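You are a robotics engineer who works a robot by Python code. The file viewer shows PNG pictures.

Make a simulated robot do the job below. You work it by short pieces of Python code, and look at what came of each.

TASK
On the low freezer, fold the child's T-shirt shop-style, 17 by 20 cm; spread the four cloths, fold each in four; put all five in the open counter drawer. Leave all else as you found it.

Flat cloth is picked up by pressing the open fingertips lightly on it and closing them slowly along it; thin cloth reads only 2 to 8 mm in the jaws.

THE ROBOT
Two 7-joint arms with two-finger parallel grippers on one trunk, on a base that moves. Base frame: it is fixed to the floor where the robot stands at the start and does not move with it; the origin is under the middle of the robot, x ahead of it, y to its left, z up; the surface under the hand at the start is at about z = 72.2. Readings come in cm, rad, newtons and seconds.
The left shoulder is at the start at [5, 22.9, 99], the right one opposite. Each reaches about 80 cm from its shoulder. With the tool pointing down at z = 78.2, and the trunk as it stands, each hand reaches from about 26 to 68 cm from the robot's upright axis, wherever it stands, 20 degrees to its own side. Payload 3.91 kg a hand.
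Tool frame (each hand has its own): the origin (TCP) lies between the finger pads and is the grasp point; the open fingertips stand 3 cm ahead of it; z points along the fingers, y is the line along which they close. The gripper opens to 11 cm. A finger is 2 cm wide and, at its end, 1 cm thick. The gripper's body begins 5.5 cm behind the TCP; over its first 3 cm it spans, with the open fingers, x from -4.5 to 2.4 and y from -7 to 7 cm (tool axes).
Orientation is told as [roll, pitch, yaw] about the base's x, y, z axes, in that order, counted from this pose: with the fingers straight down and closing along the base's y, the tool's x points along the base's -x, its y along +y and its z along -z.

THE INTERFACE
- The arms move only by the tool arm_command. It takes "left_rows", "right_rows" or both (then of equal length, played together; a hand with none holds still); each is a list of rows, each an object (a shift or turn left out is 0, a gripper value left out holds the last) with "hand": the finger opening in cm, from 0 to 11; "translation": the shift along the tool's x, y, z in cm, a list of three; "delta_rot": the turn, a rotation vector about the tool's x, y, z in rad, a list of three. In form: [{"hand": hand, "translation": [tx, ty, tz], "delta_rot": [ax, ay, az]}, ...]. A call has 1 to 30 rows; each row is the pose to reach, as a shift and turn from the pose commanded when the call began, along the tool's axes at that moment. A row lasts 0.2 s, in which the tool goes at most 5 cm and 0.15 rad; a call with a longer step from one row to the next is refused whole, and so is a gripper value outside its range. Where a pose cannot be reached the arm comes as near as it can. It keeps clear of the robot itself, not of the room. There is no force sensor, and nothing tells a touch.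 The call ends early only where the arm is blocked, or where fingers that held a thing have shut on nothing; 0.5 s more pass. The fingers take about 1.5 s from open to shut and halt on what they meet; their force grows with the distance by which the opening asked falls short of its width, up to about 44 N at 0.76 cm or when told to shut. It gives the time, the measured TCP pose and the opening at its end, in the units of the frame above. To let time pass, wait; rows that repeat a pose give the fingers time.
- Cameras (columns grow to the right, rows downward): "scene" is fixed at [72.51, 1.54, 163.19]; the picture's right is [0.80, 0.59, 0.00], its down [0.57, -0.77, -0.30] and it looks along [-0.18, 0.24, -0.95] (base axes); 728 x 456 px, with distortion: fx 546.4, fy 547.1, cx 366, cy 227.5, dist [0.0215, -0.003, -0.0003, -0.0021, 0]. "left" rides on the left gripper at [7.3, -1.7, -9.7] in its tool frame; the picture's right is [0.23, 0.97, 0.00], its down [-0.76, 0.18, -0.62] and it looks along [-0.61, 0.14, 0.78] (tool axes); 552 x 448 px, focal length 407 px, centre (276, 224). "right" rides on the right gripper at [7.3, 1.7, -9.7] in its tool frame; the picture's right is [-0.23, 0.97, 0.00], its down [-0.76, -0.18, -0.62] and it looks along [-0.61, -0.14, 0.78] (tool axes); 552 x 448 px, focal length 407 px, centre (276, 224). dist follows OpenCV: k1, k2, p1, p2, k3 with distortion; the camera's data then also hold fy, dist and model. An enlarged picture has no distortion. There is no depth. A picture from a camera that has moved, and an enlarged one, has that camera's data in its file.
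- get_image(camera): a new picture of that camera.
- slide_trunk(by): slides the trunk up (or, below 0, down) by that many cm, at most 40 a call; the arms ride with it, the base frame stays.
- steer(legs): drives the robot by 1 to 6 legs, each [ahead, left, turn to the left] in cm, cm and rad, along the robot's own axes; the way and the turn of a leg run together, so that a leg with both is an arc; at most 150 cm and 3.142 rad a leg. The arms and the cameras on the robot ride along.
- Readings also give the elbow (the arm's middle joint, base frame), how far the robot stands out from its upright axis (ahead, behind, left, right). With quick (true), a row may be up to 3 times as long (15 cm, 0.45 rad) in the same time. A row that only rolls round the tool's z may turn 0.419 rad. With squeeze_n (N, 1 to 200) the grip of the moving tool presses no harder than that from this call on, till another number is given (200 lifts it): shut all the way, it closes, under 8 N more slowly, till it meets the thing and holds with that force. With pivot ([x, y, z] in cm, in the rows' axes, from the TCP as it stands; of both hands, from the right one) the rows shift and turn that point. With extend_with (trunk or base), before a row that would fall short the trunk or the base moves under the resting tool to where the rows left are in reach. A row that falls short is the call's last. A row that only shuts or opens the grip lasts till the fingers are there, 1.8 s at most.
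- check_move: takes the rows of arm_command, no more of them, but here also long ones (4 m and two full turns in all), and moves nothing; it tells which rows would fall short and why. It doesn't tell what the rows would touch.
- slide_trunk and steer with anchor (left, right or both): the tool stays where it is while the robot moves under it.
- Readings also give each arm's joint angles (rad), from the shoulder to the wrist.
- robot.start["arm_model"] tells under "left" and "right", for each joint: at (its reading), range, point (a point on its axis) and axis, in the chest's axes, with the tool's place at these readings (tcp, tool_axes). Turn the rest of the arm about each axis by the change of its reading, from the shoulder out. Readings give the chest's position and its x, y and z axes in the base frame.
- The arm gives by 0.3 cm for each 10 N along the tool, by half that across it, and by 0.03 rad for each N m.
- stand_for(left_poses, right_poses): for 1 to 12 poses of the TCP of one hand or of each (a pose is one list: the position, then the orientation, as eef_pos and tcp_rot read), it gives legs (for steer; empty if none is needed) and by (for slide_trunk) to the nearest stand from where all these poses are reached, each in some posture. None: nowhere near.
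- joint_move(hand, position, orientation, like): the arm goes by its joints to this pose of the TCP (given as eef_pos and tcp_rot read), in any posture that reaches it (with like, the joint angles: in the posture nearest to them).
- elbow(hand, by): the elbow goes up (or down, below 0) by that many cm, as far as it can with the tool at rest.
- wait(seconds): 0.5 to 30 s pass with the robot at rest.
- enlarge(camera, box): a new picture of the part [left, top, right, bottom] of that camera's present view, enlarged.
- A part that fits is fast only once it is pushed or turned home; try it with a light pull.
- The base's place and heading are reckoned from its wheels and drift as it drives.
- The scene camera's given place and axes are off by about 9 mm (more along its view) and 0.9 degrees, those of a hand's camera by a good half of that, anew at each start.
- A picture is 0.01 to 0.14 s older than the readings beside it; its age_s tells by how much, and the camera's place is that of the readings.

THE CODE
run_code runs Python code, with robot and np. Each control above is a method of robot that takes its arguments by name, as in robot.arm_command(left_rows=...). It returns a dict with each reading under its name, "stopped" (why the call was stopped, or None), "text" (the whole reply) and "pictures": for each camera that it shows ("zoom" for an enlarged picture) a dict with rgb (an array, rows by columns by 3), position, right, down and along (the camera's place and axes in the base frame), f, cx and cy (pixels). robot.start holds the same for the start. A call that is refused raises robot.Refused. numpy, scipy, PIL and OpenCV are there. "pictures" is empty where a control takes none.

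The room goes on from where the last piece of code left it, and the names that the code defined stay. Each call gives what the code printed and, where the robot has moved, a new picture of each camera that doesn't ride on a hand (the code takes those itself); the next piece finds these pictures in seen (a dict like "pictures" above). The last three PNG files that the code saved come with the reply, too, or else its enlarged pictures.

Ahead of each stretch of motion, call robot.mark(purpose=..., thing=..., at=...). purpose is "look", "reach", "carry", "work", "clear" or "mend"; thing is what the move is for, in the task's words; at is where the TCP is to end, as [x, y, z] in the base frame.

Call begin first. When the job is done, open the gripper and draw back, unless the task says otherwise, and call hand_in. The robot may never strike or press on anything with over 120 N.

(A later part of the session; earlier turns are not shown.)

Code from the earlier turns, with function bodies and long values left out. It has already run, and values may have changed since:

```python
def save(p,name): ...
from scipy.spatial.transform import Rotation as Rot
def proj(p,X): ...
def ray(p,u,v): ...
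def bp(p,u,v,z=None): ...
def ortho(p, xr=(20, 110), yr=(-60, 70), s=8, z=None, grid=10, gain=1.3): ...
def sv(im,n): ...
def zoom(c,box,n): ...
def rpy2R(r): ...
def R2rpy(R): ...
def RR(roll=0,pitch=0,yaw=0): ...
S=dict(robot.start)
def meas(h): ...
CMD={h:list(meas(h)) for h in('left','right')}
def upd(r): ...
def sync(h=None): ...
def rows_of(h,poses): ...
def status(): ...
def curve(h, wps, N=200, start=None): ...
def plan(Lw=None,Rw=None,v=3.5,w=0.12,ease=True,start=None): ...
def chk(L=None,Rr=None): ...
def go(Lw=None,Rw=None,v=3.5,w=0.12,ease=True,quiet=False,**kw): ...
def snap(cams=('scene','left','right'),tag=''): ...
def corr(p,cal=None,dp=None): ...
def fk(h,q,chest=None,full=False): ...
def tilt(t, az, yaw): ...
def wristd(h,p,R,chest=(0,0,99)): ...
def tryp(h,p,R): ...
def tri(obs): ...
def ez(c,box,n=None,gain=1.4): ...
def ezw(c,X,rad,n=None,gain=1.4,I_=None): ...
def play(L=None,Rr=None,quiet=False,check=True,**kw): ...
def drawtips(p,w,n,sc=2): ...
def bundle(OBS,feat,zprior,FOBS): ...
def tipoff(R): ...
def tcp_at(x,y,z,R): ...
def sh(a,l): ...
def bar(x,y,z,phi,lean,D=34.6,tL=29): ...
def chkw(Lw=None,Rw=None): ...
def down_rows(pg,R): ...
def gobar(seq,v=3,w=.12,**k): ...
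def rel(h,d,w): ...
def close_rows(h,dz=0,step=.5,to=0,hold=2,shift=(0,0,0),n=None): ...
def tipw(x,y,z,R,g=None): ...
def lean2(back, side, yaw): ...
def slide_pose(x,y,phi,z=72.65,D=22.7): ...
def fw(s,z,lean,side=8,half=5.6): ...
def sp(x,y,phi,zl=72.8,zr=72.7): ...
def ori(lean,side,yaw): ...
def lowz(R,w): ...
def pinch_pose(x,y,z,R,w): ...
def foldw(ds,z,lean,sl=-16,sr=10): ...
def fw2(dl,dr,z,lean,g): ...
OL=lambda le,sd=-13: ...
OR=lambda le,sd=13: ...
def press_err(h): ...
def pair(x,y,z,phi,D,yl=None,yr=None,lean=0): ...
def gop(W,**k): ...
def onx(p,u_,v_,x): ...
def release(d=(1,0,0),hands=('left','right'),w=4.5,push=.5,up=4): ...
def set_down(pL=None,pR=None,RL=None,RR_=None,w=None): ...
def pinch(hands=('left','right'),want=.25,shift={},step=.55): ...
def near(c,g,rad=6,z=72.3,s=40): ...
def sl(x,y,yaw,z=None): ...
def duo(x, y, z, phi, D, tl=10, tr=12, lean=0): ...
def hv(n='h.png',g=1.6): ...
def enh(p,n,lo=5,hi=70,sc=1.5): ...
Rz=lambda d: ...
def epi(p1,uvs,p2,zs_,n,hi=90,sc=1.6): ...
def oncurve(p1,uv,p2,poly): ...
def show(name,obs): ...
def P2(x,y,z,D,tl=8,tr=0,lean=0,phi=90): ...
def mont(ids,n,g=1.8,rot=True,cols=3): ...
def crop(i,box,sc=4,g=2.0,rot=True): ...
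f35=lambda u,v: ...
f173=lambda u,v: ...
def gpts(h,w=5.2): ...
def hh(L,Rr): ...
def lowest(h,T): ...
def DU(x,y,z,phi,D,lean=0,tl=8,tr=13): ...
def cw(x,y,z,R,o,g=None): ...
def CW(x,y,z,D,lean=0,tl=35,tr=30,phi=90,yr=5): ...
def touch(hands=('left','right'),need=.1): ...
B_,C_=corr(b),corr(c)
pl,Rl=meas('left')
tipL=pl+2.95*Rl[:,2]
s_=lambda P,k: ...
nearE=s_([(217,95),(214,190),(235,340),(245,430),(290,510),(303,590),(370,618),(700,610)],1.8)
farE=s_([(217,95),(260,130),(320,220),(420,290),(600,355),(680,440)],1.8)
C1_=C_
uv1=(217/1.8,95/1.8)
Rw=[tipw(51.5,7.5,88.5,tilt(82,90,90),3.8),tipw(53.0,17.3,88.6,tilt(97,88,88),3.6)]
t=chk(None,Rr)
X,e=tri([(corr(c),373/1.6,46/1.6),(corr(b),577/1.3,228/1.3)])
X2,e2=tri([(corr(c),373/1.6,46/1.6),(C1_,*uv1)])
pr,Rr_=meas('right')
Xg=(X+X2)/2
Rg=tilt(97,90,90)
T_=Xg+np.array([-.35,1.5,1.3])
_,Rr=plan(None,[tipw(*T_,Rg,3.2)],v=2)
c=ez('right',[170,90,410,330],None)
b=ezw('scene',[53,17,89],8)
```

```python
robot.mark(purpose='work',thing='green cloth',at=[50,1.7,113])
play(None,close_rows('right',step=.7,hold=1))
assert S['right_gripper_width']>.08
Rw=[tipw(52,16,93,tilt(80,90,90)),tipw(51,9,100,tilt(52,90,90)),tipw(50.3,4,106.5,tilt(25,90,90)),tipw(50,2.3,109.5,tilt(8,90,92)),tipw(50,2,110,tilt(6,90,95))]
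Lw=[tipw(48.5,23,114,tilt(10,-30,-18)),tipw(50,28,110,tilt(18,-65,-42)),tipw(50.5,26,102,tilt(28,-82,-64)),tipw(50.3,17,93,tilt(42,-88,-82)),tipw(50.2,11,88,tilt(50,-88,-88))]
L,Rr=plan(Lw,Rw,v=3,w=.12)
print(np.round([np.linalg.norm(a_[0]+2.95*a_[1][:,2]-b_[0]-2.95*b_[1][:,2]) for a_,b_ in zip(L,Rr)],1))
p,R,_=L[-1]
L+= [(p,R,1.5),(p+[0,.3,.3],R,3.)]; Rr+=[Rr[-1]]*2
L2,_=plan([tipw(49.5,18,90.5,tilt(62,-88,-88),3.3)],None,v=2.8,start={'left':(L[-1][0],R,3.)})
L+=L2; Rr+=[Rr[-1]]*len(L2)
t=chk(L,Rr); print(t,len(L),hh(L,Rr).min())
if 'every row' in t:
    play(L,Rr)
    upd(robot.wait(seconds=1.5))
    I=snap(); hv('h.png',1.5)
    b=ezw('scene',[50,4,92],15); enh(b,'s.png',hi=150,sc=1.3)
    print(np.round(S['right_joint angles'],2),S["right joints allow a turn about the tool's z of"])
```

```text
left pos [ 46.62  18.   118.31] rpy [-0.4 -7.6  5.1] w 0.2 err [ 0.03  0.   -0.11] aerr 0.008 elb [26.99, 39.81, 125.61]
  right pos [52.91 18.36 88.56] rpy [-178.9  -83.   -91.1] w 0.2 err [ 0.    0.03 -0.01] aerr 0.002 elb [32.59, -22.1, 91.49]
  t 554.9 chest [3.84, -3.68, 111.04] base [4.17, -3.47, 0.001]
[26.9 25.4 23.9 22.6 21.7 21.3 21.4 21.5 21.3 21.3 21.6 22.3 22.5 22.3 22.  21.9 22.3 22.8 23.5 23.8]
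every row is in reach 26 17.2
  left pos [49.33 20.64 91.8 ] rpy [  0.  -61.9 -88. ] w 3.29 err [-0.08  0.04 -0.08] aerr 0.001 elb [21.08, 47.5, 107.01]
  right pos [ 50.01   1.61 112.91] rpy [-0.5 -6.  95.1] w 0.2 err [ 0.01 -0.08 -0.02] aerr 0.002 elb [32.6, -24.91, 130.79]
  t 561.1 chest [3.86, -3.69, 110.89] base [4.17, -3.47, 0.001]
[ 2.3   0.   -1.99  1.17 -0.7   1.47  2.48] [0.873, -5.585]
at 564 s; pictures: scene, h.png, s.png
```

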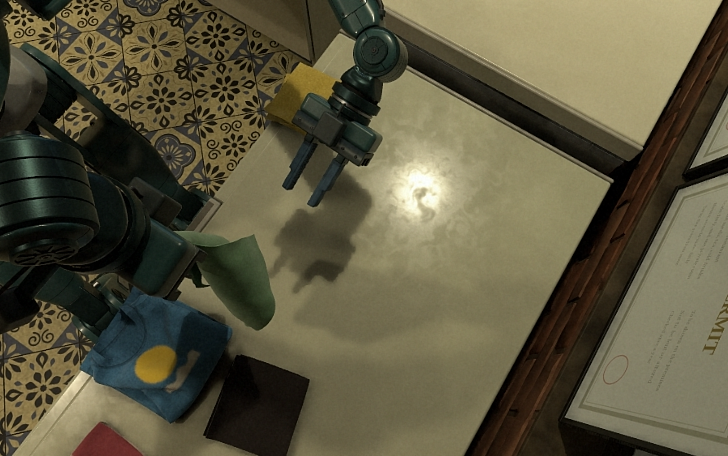

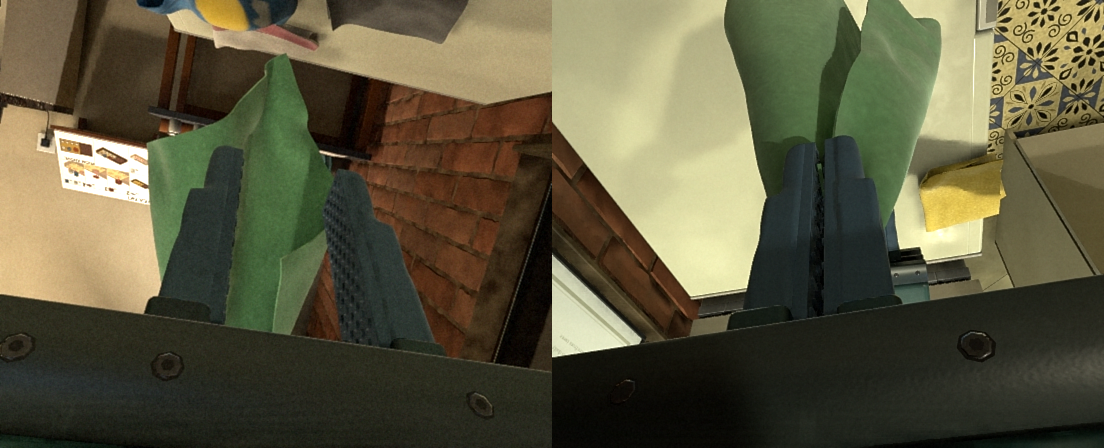

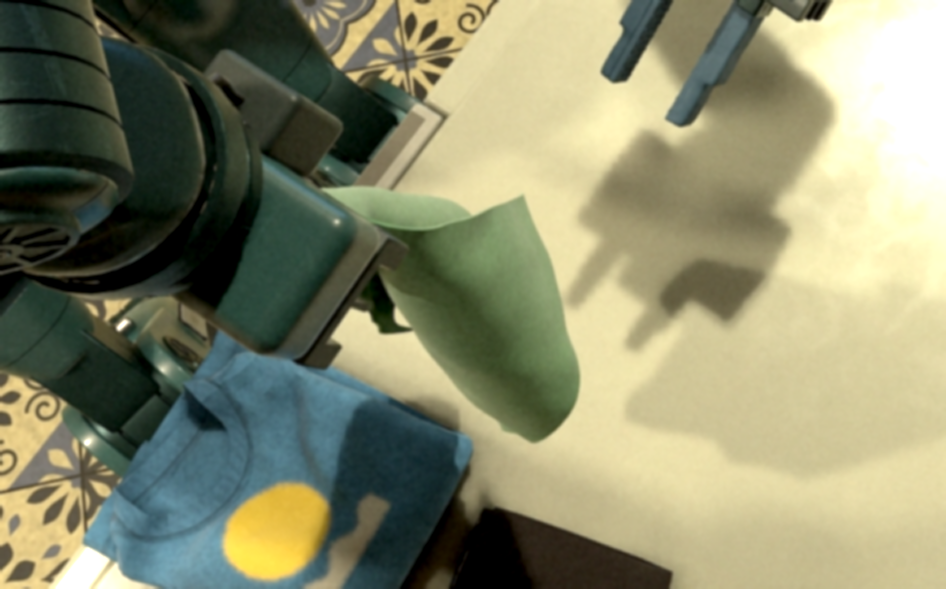

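```python
I=snap()
b=ez('scene',[170,210,290,335],None); enh(b,'s.png',hi=130,sc=1.7)
a=ez('left',[200,150,360,345],None); enh(a,'l.png',hi=130,sc=1.8)
c=ez('right',[160,0,400,200],None); enh(c,'r.png',hi=150,sc=1.3)
```

```text
at 567 s; pictures: s.png, l.png, r.png
```

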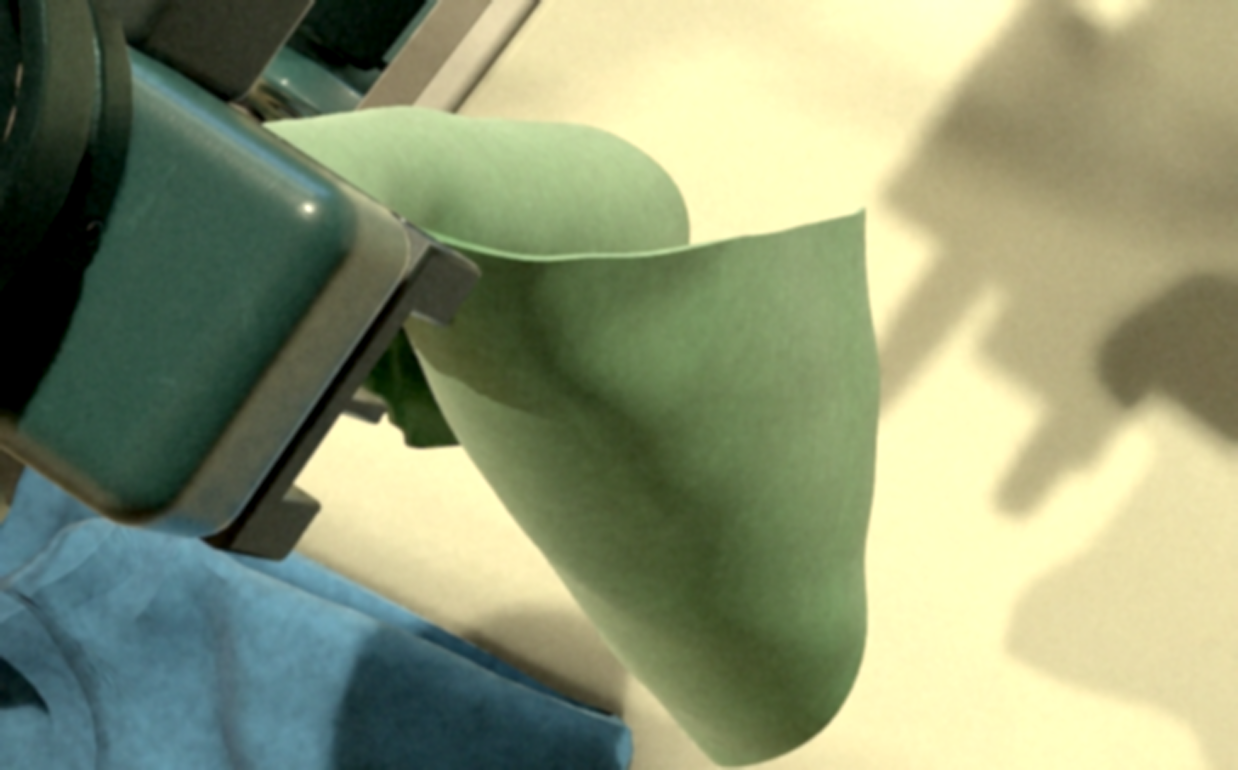

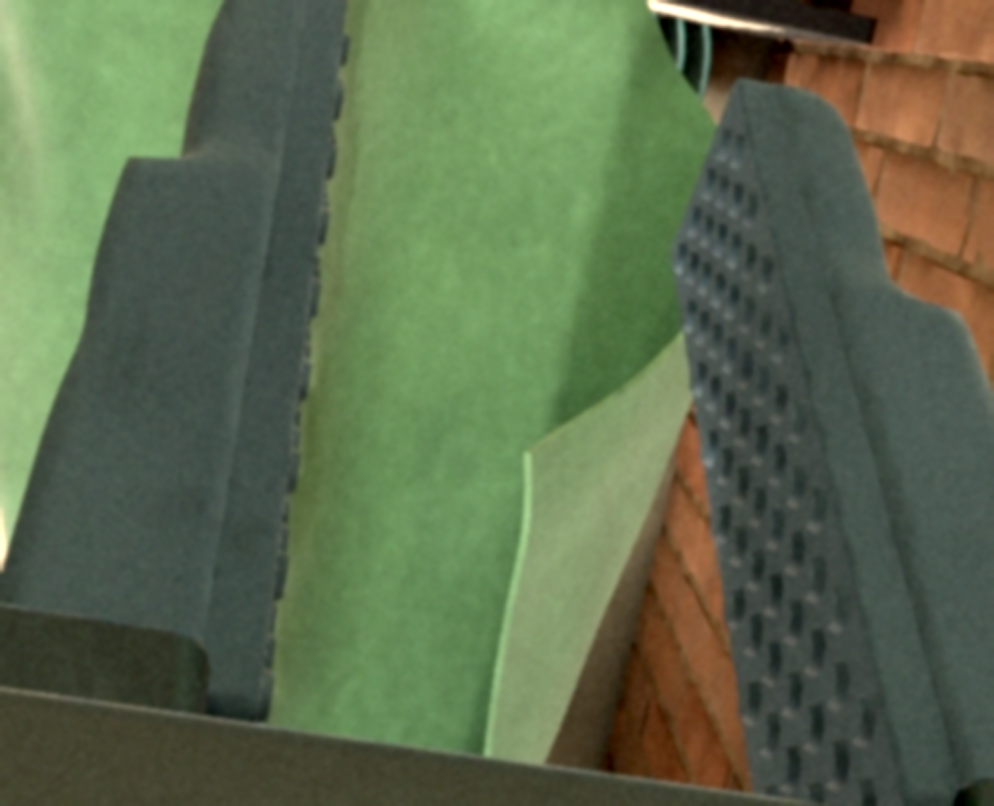

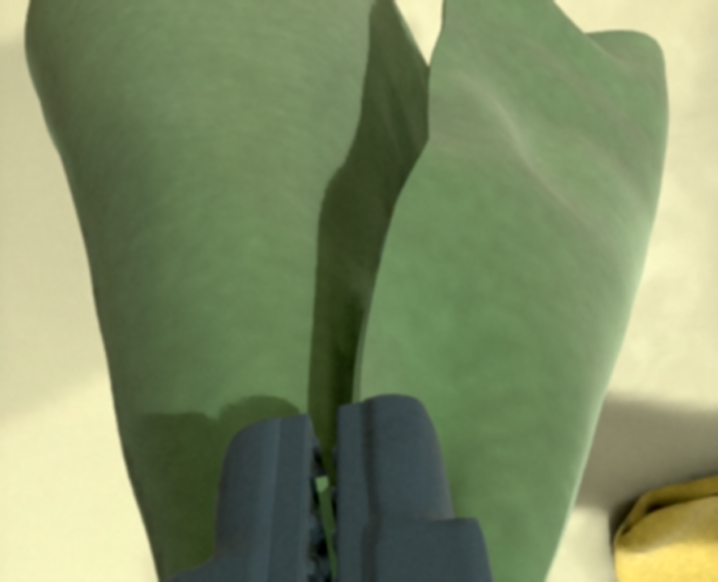

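```python
A_,B_=corr(a),corr(b); pr,Rr_=meas('right'); oR=np.array([1.1,0,1.45]); Dp=pr+Rr_@oR
X,e=tri([(B_,864/1.7,209/1.7),(A_,527/1.8,454/1.8)]); print(X,e,np.linalg.norm(X-Dp)); Xc=X
side=s_([(527,454),(525,530),(503,620),(487,755)],1.8); bot=s_([(527,454),(620,390),(682,333),(760,260)],1.8)
for uv in ((800,225),(690,246),(540,258)): print('side',oncurve(B_,(uv[0]/1.7,uv[1]/1.7),A_,side))
for uv in ((867,290),(879,380),(866,560)): print('bot',oncurve(B_,(uv[0]/1.7,uv[1]/1.7),A_,bot))
```

```text
[52.28018287  9.53650184 95.36945504] [0.17, 0.17] 18.38845155413917
side (array([52.6 ,  8.19, 98.44]), 0.0)
side (array([ 52.77,   6.36, 101.65]), 0.5)
side (array([ 52.24,   4.5 , 102.83]), 1.53)
bot (array([53.41,  8.34, 94.68]), 0.0)
bot (array([54.61,  7.1 , 93.82]), 0.0)
bot (array([56.59,  4.09, 92.87]), 0.0)
at 567 s; pictures: none, as the robot has not moved
```

```python
az=-60; u_=np.array([np.cos(np.radians(az)),np.sin(np.radians(az)),0]); Rg=tilt(78,az,az)
Lw=[tipw(*(Xc-4*u_+[0,0,-.3]),tilt(74,-66,-66),3.2),tipw(*(Xc+2.2*u_+[0,0,.1]),Rg,3.0)]
L,_=plan(Lw,None,v=2.2); t=chk(L,None); print(t,len(L),hh(L,None).min())
if 'every row' in t:
    robot.mark(purpose='reach',thing='green cloth',at=list(np.round(Lw[-1][0],1)))
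    play(L,None)
    I=snap()
    b=ez('scene',[190,190,300,300],None); enh(b,'s.png',hi=130,sc=1.3)
    a=ez('left',[190,90,390,330],None); enh(a,'l.png',hi=130,sc=1.5)
```

```text
every row is in reach 8 12.4
  left pos [51.82 10.21 96.01] rpy [ -0.5 -77.8 -59.8] w 2.99 err [-0.12  0.08 -0.07] aerr 0.007 elb [21.1, 46.89, 104.3]
  right pos [ 50.     1.63 112.89] rpy [-0.5 -6.  95.1] w 0.2 err [ 0.   -0.06 -0.04] aerr 0.002 elb [32.59, -24.92, 130.89]
  t 569.4 chest [3.86, -3.7, 111.02] base [4.17, -3.47, 0.001]
at 570 s; pictures: scene, s.png, l.png
```

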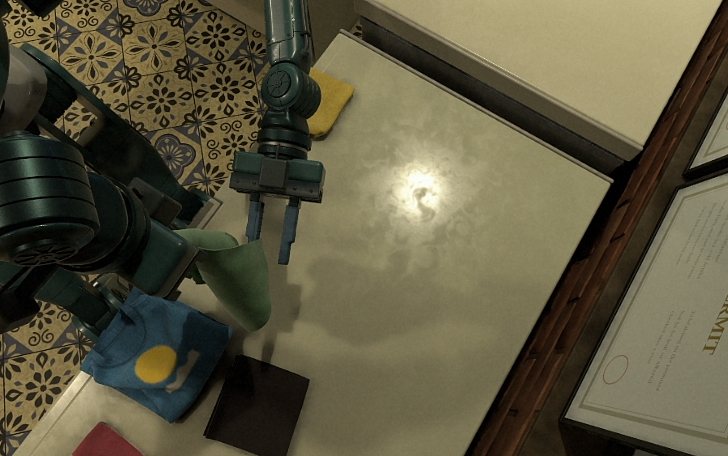

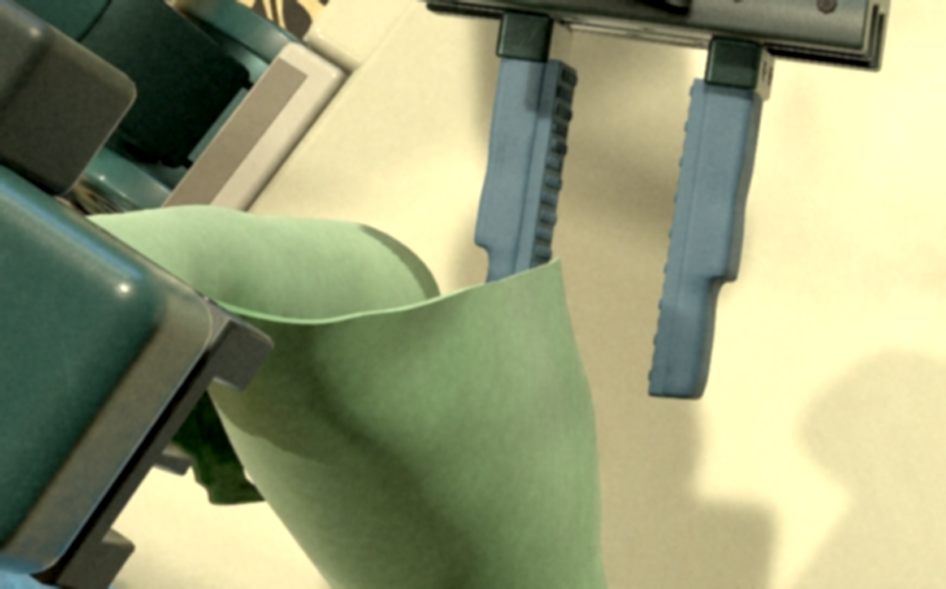

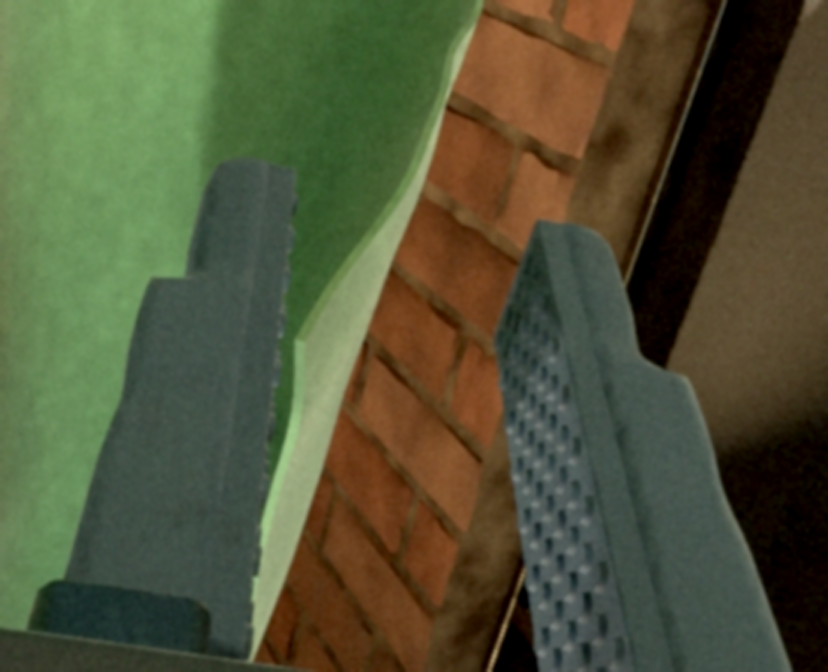

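```python
robot.mark(purpose='work',thing='green cloth',at=[43,25,99.5])
pl,Rl=CMD['left']
play(close_rows('left',step=.7,hold=1,shift=-.4*Rl[:,1]),None)
assert S['left_gripper_width']>.08
oL=np.array([0,0,.6])
Lw=[cw(50,15,97,tilt(66,-70,-70),oL),cw(46,21.5,98.5,tilt(50,-83,-83),oL),cw(43,24.7,99,tilt(35,-90,-90),oL)]
Rw=[cw(48.5,2,109,tilt(12,90,95),oR),cw(45.5,3.3,104,tilt(22,90,95),oR),cw(43,4,99,tilt(30,90,95),oR)]
L,Rr=plan(Lw,Rw,v=2.6,w=.12); print(len(L),hh(L,Rr).min())
print(np.round([np.linalg.norm(a_[0]+a_[1]@oL-b_[0]-b_[1]@oR) for a_,b_ in zip(L,Rr)],1))
play(L,Rr)
upd(robot.wait(seconds=1))
I=snap(); hv('h.png',1.5)
b=ezw('scene',[43,15,90],18); enh(b,'s.png',hi=140,sc=1.6)
```

```text
left pos [51.53  9.93 95.91] rpy [ -0.5 -77.8 -59.7] w 0.2 err [-0.06 -0.   -0.17] aerr 0.005 elb [21.1, 46.89, 104.3]
  right pos [ 50.01   1.62 112.9 ] rpy [-0.5 -6.  95.1] w 0.2 err [ 0.01 -0.07 -0.03] aerr 0.002 elb [32.59, -24.92, 130.89]
  t 571.6 chest [3.86, -3.7, 111.02] base [4.17, -3.47, 0.001]
9 12.5
[17.7 17.7 17.8 18.  18.5 19.1 19.8 20.5 20.7]
  left pos [42.97 25.14 99.47] rpy [ -0.2 -34.6 -90. ] w 0.2 err [-0.03  0.1  -0.02] aerr 0.008 elb [16.5, 49.3, 110.3]
  right pos [ 42.87   4.17 100.73] rpy [ -3.1 -29.9  95.8] w 0.2 err [-0.03 -0.05 -0.07] aerr 0.004 elb [34.51, -32.2, 127.69]
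  t 574.0 chest [3.86, -3.7, 111.02] base [4.17, -3.47, 0.001]
at 576 s; pictures: scene, h.png, s.png
```

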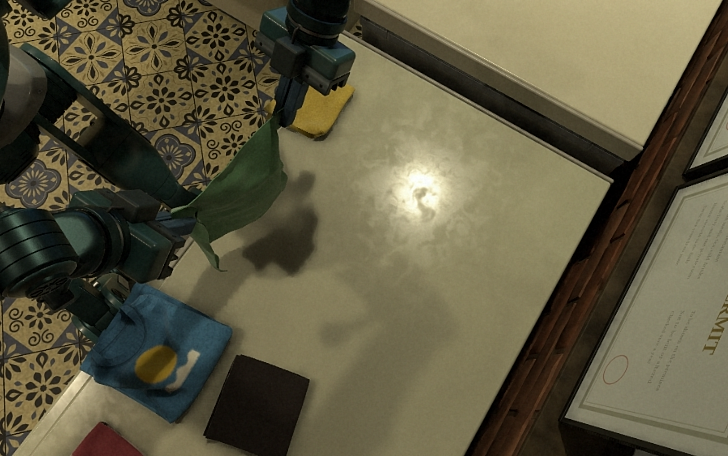

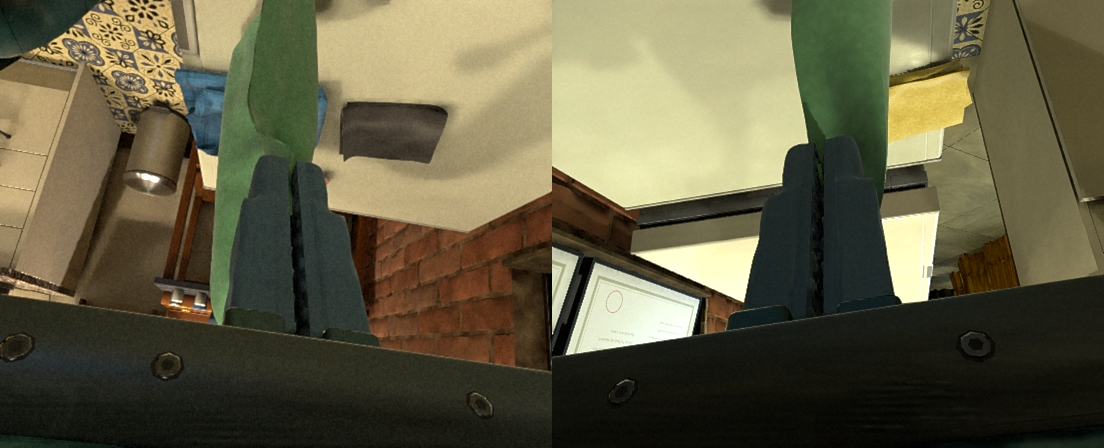

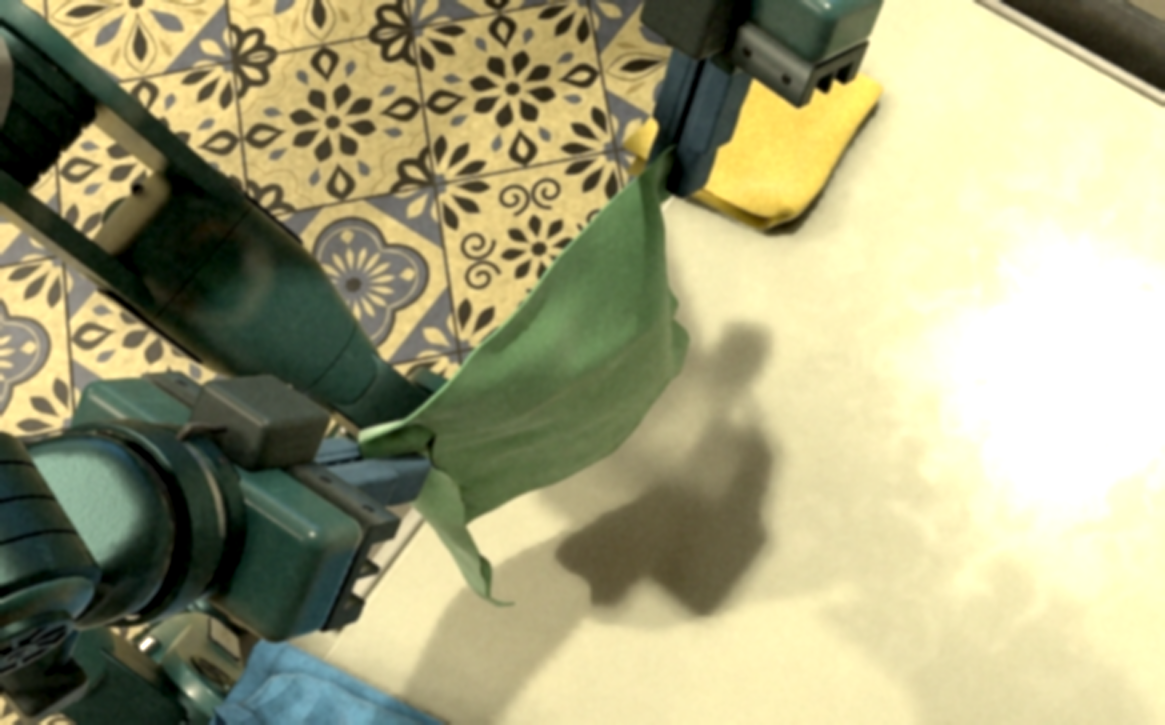

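```python
W=[CW(41,14,99,21.6,-3,35,-15,90,3)]
L,Rr=plan([w[0] for w in W],[w[1] for w in W],v=2,w=.12); t=chk(L,Rr); print(t,len(L),hh(L,Rr).min())
if 'every row' in t:
    play(L,Rr)
    upd(robot.wait(seconds=.8))
    I=snap(); hv('h.png',1.5)
    b=ezw('scene',[41,14,90],18); enh(b,'s.png',hi=140,sc=1.6)
```

```text
every row is in reach 8 12.8
  left pos [40.96 25.21 99.41] rpy [ -3.8 -35.  -88. ] w 0.2 err [-0.07  0.07 -0.08] aerr 0.004 elb [15.41, 49.6, 110.39]
  right pos [ 41.01   4.6  100.14] rpy [ 3.8 14.7 94. ] w 0.2 err [ 0.01 -0.04  0.02] aerr 0.003 elb [31.79, -16.6, 129.4]
  t 578.2 chest [3.85, -3.7, 111.02] base [4.17, -3.47, 0.001]
at 579 s; pictures: scene, h.png, s.png
```

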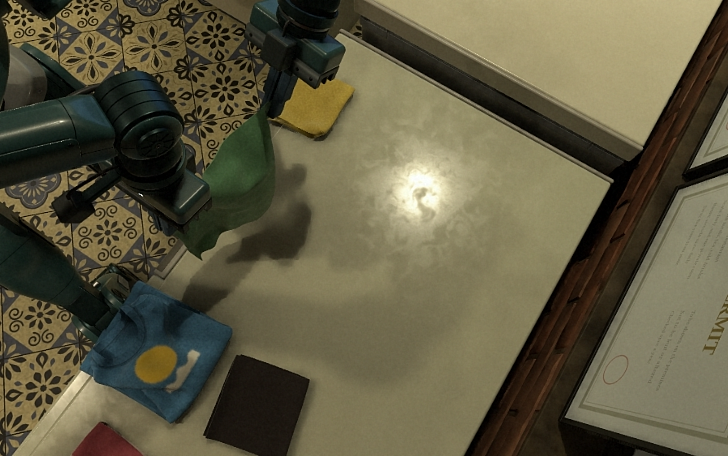

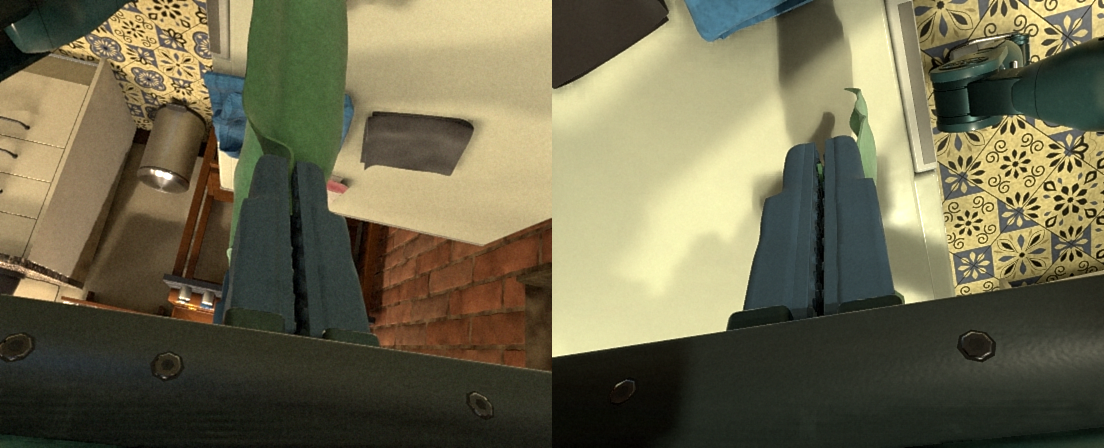

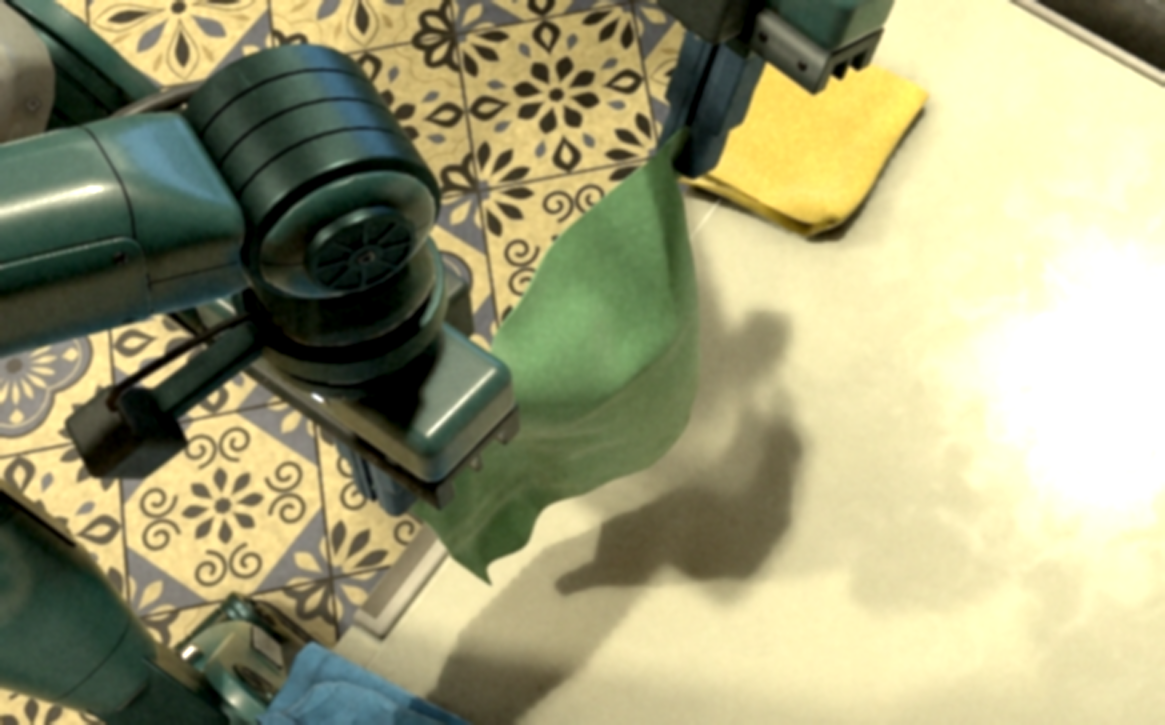

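```python
W=[CW(29.5,13,97.5,22.6,-14,35,-10,90,3)]
L,Rr=plan([w[0] for w in W],[w[1] for w in W],v=2.6,w=.12); t=chk(L,Rr); print(t,len(L),hh(L,Rr).min())
if 'every row' in t:
    robot.mark(purpose='work',thing='green cloth',at=[56,24,76.2])
    play(L,Rr)
    upd(robot.wait(seconds=.5))
    I=snap(); hv('h.png',1.5)
    b=ezw('scene',[30,13,87],18); enh(b,'s.png',hi=140,sc=1.6)
```

```text
every row is in reach 6 12.9
  left pos [29.59 24.66 97.98] rpy [-17.4 -33.6 -80.5] w 0.2 err [-0.03  0.02  0.  ] aerr 0.011 elb [7.28, 50.2, 111.71]
  right pos [29.77  3.01 98.63] rpy [14.4  9.1 95.3] w 0.2 err [ 0.03 -0.02 -0.08] aerr 0.006 elb [31.71, -20.11, 131.0]
  t 580.7 chest [3.87, -3.68, 110.96] base [4.17, -3.47, 0.001]
at 582 s; pictures: scene, h.png, s.png
```

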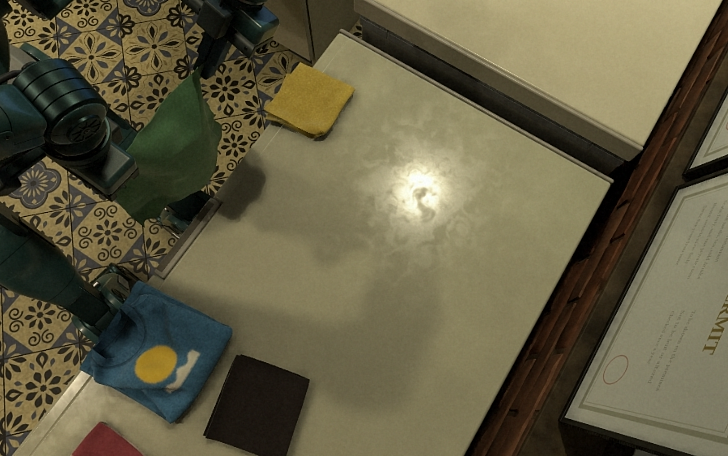

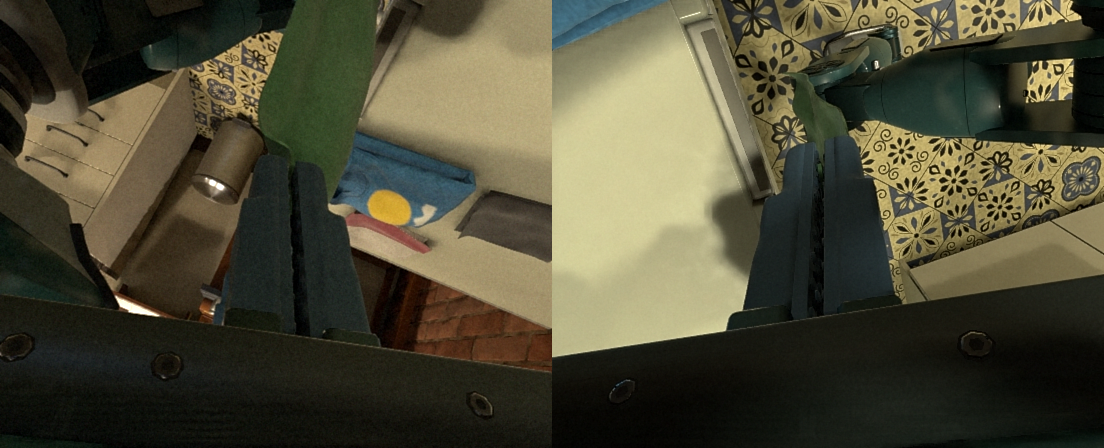

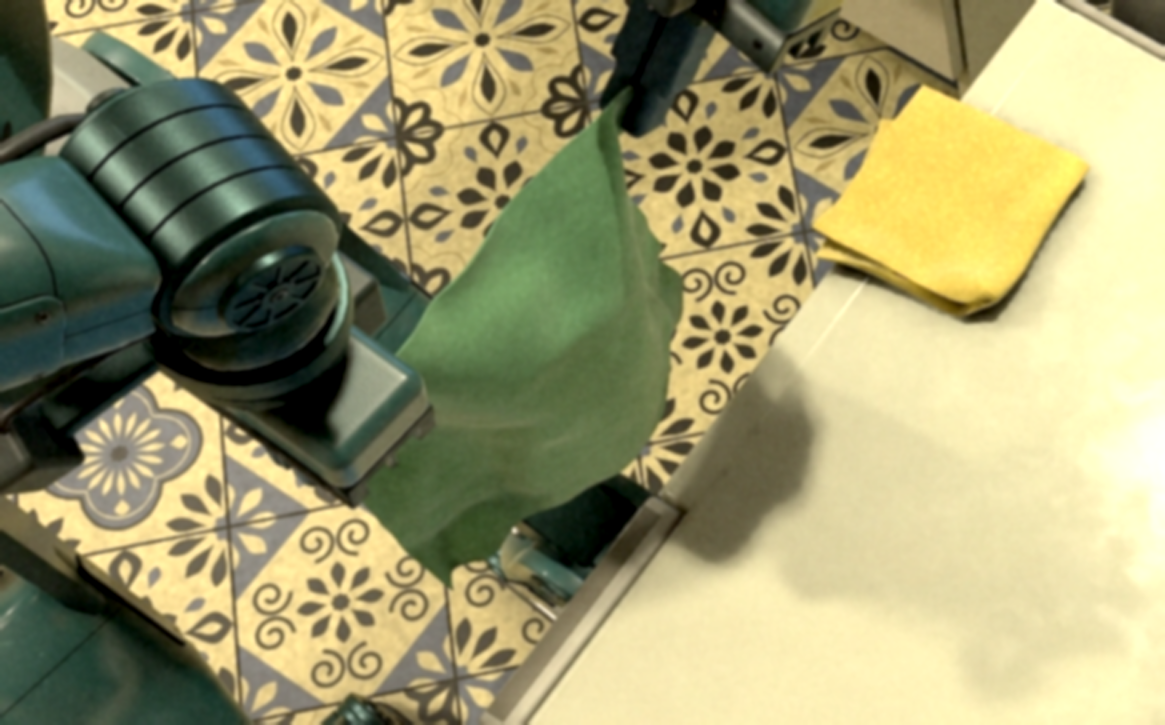

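```python
W=[CW(28,12.7,90,22.9,-18,35,-10,90,3),CW(36,12.5,82,23,-18,33,-6,90,3),CW(46,12.3,77.5,23,-14,32,2,90,3),CW(56,12.2,75.2,23,-5,30,11,90,3)]
W[-1]=(cw(56,23.7,75.7,Rot.from_rotvec(np.radians([0,10,0])).as_matrix()@tilt(30,270,-90),oL),CW(56,12.2,74.5,23,-5,30,11,90,3)[1])
L,Rr=plan([w[0] for w in W],[w[1] for w in W],v=2.8); t=chk(L,Rr); print(t,len(L),lowest('left',L)[-4:],lowest('right',Rr)[-4:])
if 'every row' in t and min(lowest('left',L).min(),lowest('right',Rr).min())>72.6:
    play(L,Rr)
    I=snap(); hv('h.png',1.5)
    sv(ortho(corr(I['scene']),(28,66),(-6,32),s=22,z=72.3,grid=2,gain=1.5),'o.png')
```

```text
every row is in reach 16 [73.9 73.4 73.1 73. ] [74.5 73.8 73.2 73. ]
  left pos [56.   23.99 76.11] rpy [-11.9 -29.4 -84.1] w 0.2 err [-0.09 -0.01 -0.1 ] aerr 0.007 elb [31.31, 38.99, 102.71]
  right pos [56.1   1.46 76.11] rpy [  4.6 -11.2  92.2] w 0.2 err [ 0.02 -0.04 -0.02] aerr 0.004 elb [39.39, -21.6, 108.41]
  t 586.5 chest [3.83, -3.69, 111.05] base [4.17, -3.47, 0.001]
at 586 s; pictures: scene, h.png, o.png
```

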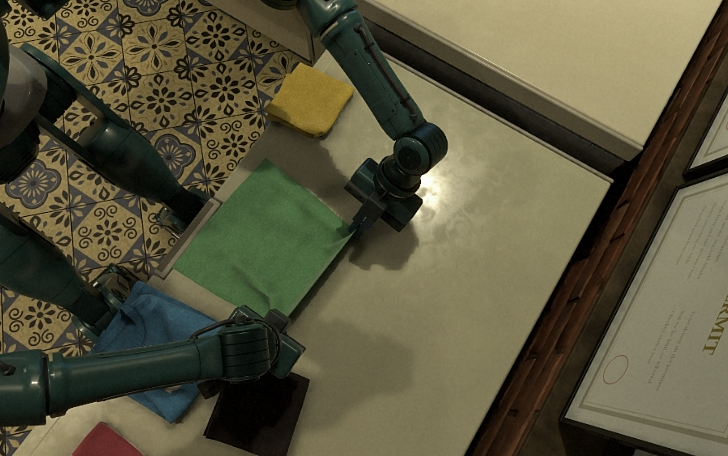

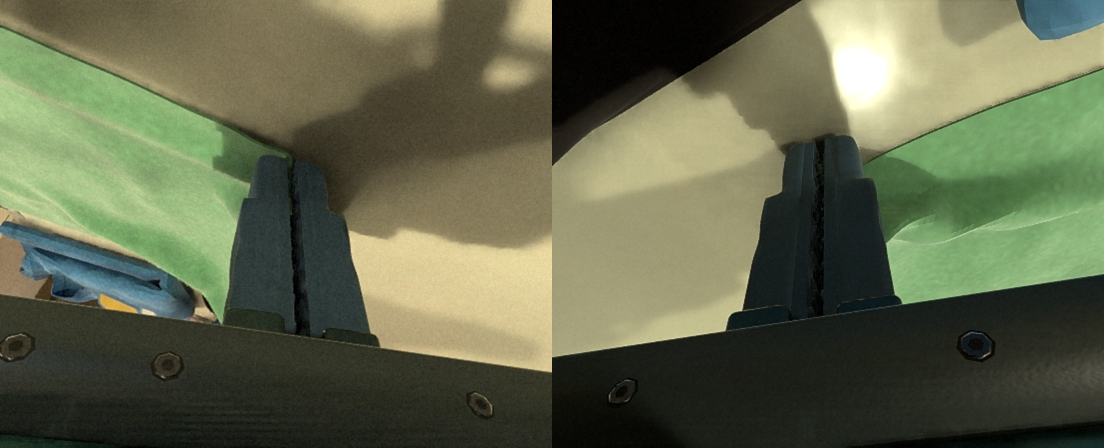

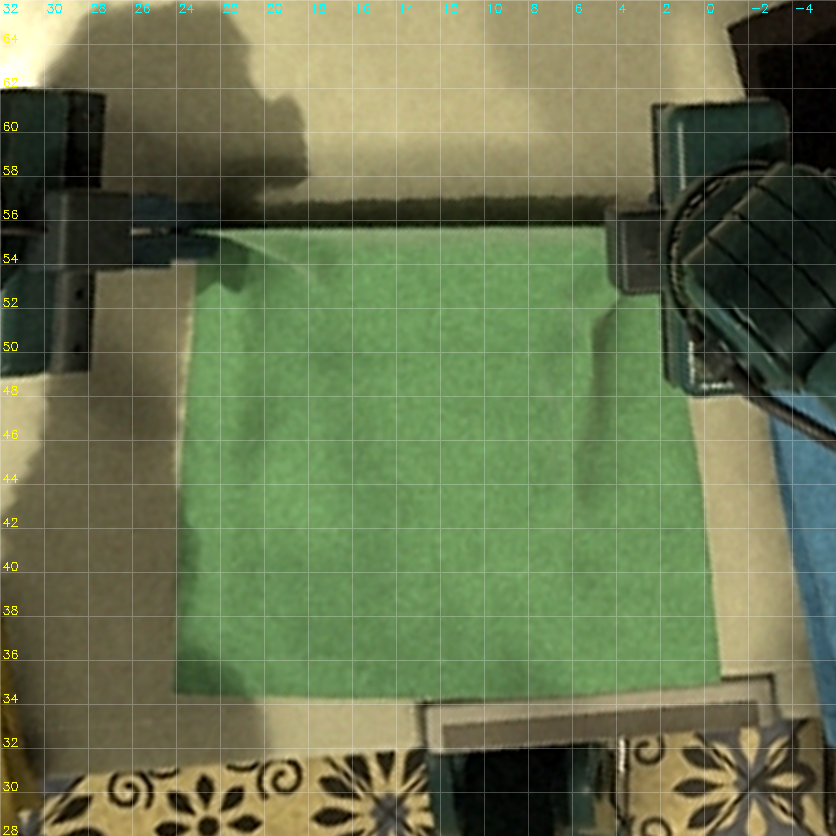

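```python
T={}
for h,s_ in(('left',1),('right',-1)):
    p,R=CMD[h]; T[h]=[]
    for dx,dy,dz,w,k in((.9,0,0,0,1),(1.5,0,0,1.1,2),(2.3,.1,.1,2.1,4),(3.2,.3,.2,2.8,7),(3.8,.9,.5,3.0,9),(3.6,2.0,2.4,3.2,10),(2.4,2.6,4.8,3.6,10),(.5,2.8,6.5,4,10)):
        Rk=Rot.from_rotvec([np.radians(.6*k) if h=='right' else 0,-np.radians(k),0]).as_matrix()@R
        T[h].append((p+2.95*R[:,2]-2.95*Rk[:,2]+np.array([dx,dy*s_,dz]),Rk,w))
t=chk(T['left'],T['right']); print(t,lowest('left',T['left']),lowest('right',T['right']))
if 'every row' in t:
    robot.mark(purpose='clear',thing='green cloth',at=[56,26.8,82.7])
    play(T['left'],T['right'])
    I=snap(); hv('h.png',1.5)
    sv(ortho(corr(I['scene']),(28,66),(-6,32),s=22,z=72.3,grid=2,gain=1.5),'o.png')
```

```text
every row is in reach [73.  73.  73.1 73.3 73.6 75.6 78.  79.7] [73.  73.  73.1 73.1 73.2 75.1 77.5 79.1]
  left pos [56.05 26.86 82.7 ] rpy [ -0.2 -29.8 -90. ] w 4.01 err [-0.1   0.06 -0.05] aerr 0.005 elb [27.7, 43.41, 105.99]
  right pos [56.1  -1.66 82.55] rpy [ -6.4 -16.6  94.6] w 4.01 err [ 0.01 -0.06 -0.01] aerr 0.005 elb [39.51, -28.4, 115.92]
  t 588.5 chest [3.86, -3.69, 110.89] base [4.17, -3.47, 0.001]
at 588 s; pictures: scene, h.png, o.png
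```

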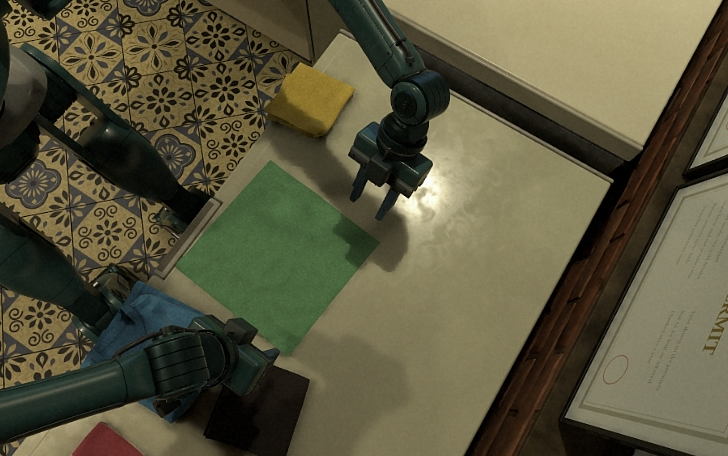

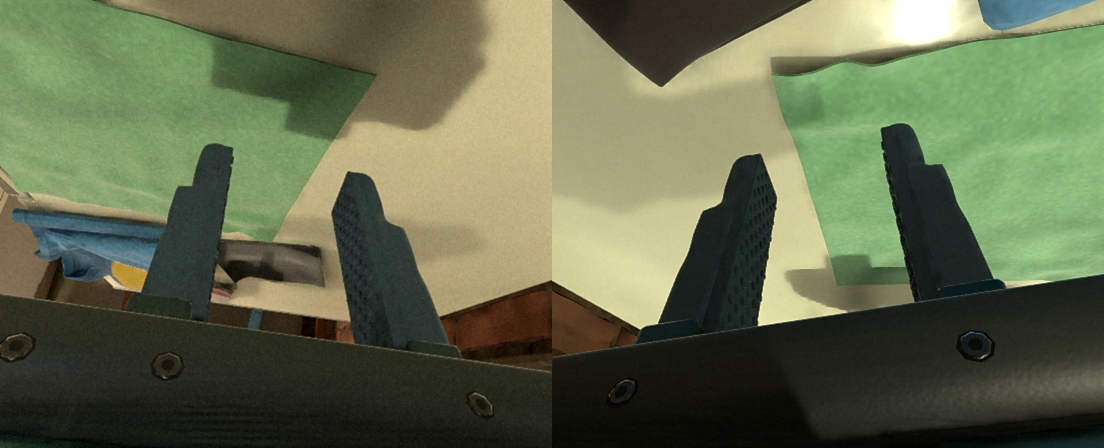

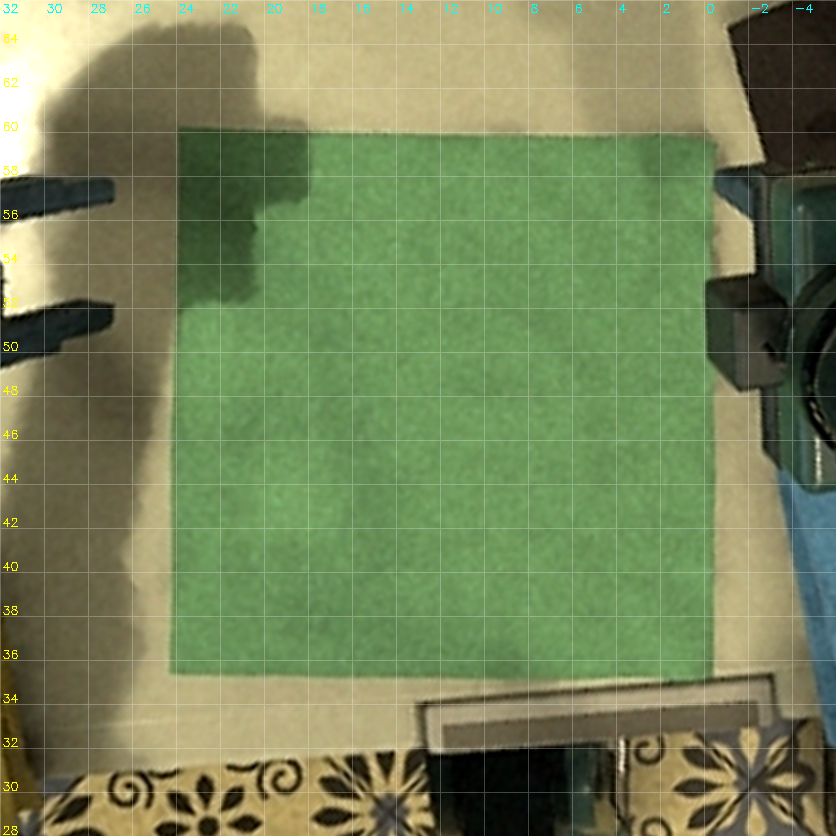

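```python
phi=89.2
gL=np.array([47.85,22.7]); gR=np.array([47.35,1.5])
RL=tilt(0,phi+180,phi-180); RRr=tilt(0,phi,phi)
pL=pinch_pose(*gL,72.35,RL,5.0); pR=pinch_pose(*gR,72.35,RRr,5.0)
robot.mark(purpose='reach',thing='green cloth',at=list(np.round(pL,1)))
go([(pL+[2.5,1.5,5],tilt(10,270,-90),4.8),(pL+[0,0,3],RL,5.0)],[(pR+[2.5,-1,5.3],tilt(6,90,91),4.8),(pR+[0,0,3],RRr,5.0)],v=3)
I=snap()
o1=ortho(corr(I['left']),(32,64),(10,30),s=22,z=72.3,grid=2,gain=1.4); o2=ortho(corr(I['right']),(32,64),(-6,14),s=22,z=72.3,grid=2,gain=1.4)
sv(np.hstack([o1,o2]),'o.png')
```

```text
left pos [47.76 22.75 78.27] rpy [  0.    0.1 -91.1] w 4.99 err [-0.09  0.05 -0.03] aerr 0.006 elb [28.18, 43.2, 107.21]
  right pos [47.42  1.44 78.33] rpy [-0.2 -0.3 89.3] w 5.0 err [ 0.07 -0.06  0.03] aerr 0.007 elb [38.7, -20.12, 116.5]
  t 590.0 chest [3.85, -3.7, 110.92] base [4.17, -3.47, 0.001]
at 590 s; pictures: scene, o.png
```

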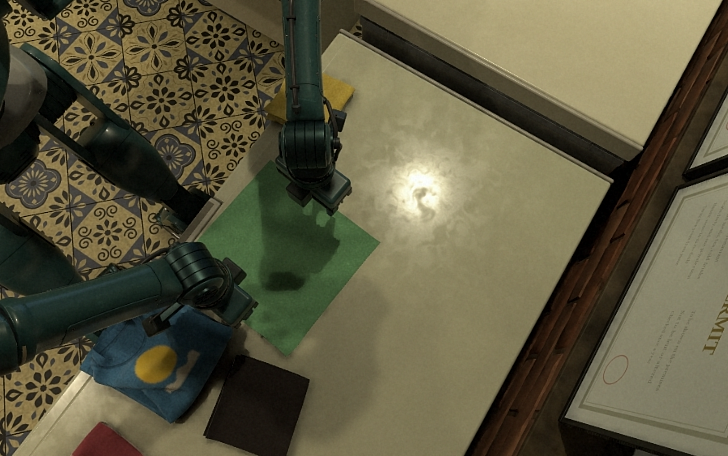

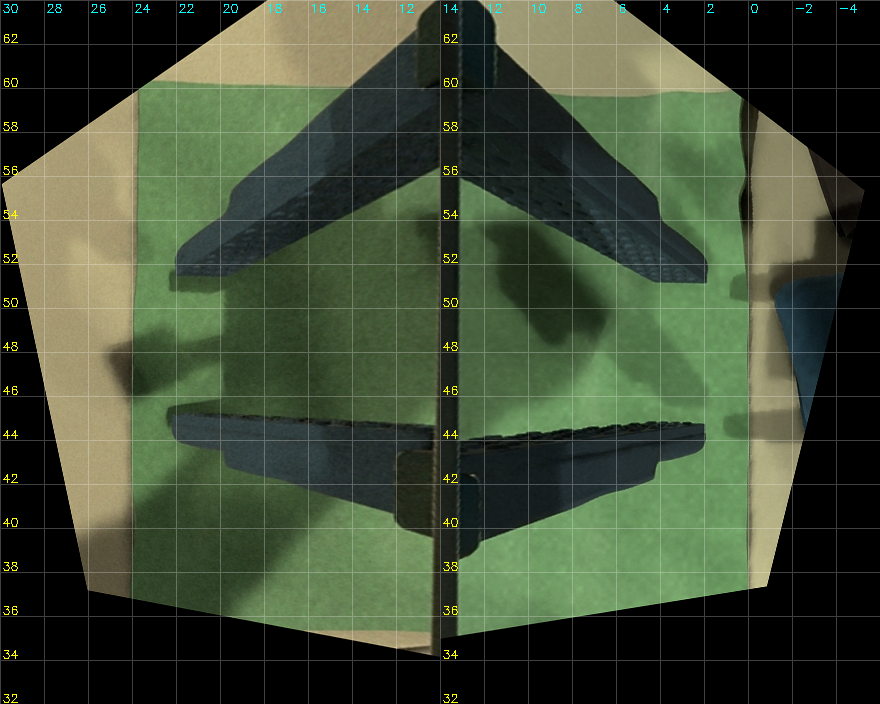

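```python
sync()
gL=np.array([47.9,22.65]); gR=np.array([47.25,1.4])
pL=pinch_pose(*gL,72.33,RL,5.0); pR=pinch_pose(*gR,72.33,RRr,5.0)
robot.mark(purpose='reach',thing='green cloth',at=list(np.round(pL,1)))
set_down(pL,pR,RL,RRr); touch()
ok=pinch(); print(ok)
I=snap(); hv('h0.png',1.4)
if ok:
    D=float(np.linalg.norm(gL-gR)); M=(gL+gR)/2
    robot.mark(purpose='work',thing='green cloth',at=[47,22.8,76.2])
    W=[P2(M[0],M[1],75,D,0,0,0,phi-.9),P2(M[0]-1,M[1],83,D+.1,0,0,0,phi),P2(41,12.4,86,D+.1,0,2,-5,91),P2(29,12.6,85.3,D+.1,0,6,-16,93)]
    gop(W,v=2.8)
    I=snap(); hv('h.png',1.5)
```

```text
left press 0.26 dz 0.01 z 75.54
right press 0.21 dz -0.04 z 75.49
  left pos [47.97 22.66 75.53] rpy [  0.    0.  -90.5] w 0.85 err [0.07 0.01 0.24] aerr 0.006 elb [28.71, 42.59, 106.0]
  right pos [47.32  1.49 75.64] rpy [-0.2  0.4 89.3] w 0.65 err [0.07 0.09 0.4 ] aerr 0.008 elb [39.19, -20.31, 113.41]
  t 595.8 chest [3.75, -3.71, 110.99] base [4.17, -3.47, 0.001]
True
  left pos [29.18 23.23 88.17] rpy [-16.   -0.1 -86.8] w 0.25 err [-0.07 -0.08  0.03] aerr 0.004 elb [18.49, 48.71, 110.32]
  right pos [30.39  1.75 88.18] rpy [16.2 -5.3 91.2] w 0.31 err [0.01 0.08 0.06] aerr 0.009 elb [37.2, -24.39, 123.47]
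  t 598.7 chest [3.85, -3.68, 110.96] base [4.17, -3.47, 0.001]
at 599 s; pictures: scene, h0.png, h.png
```

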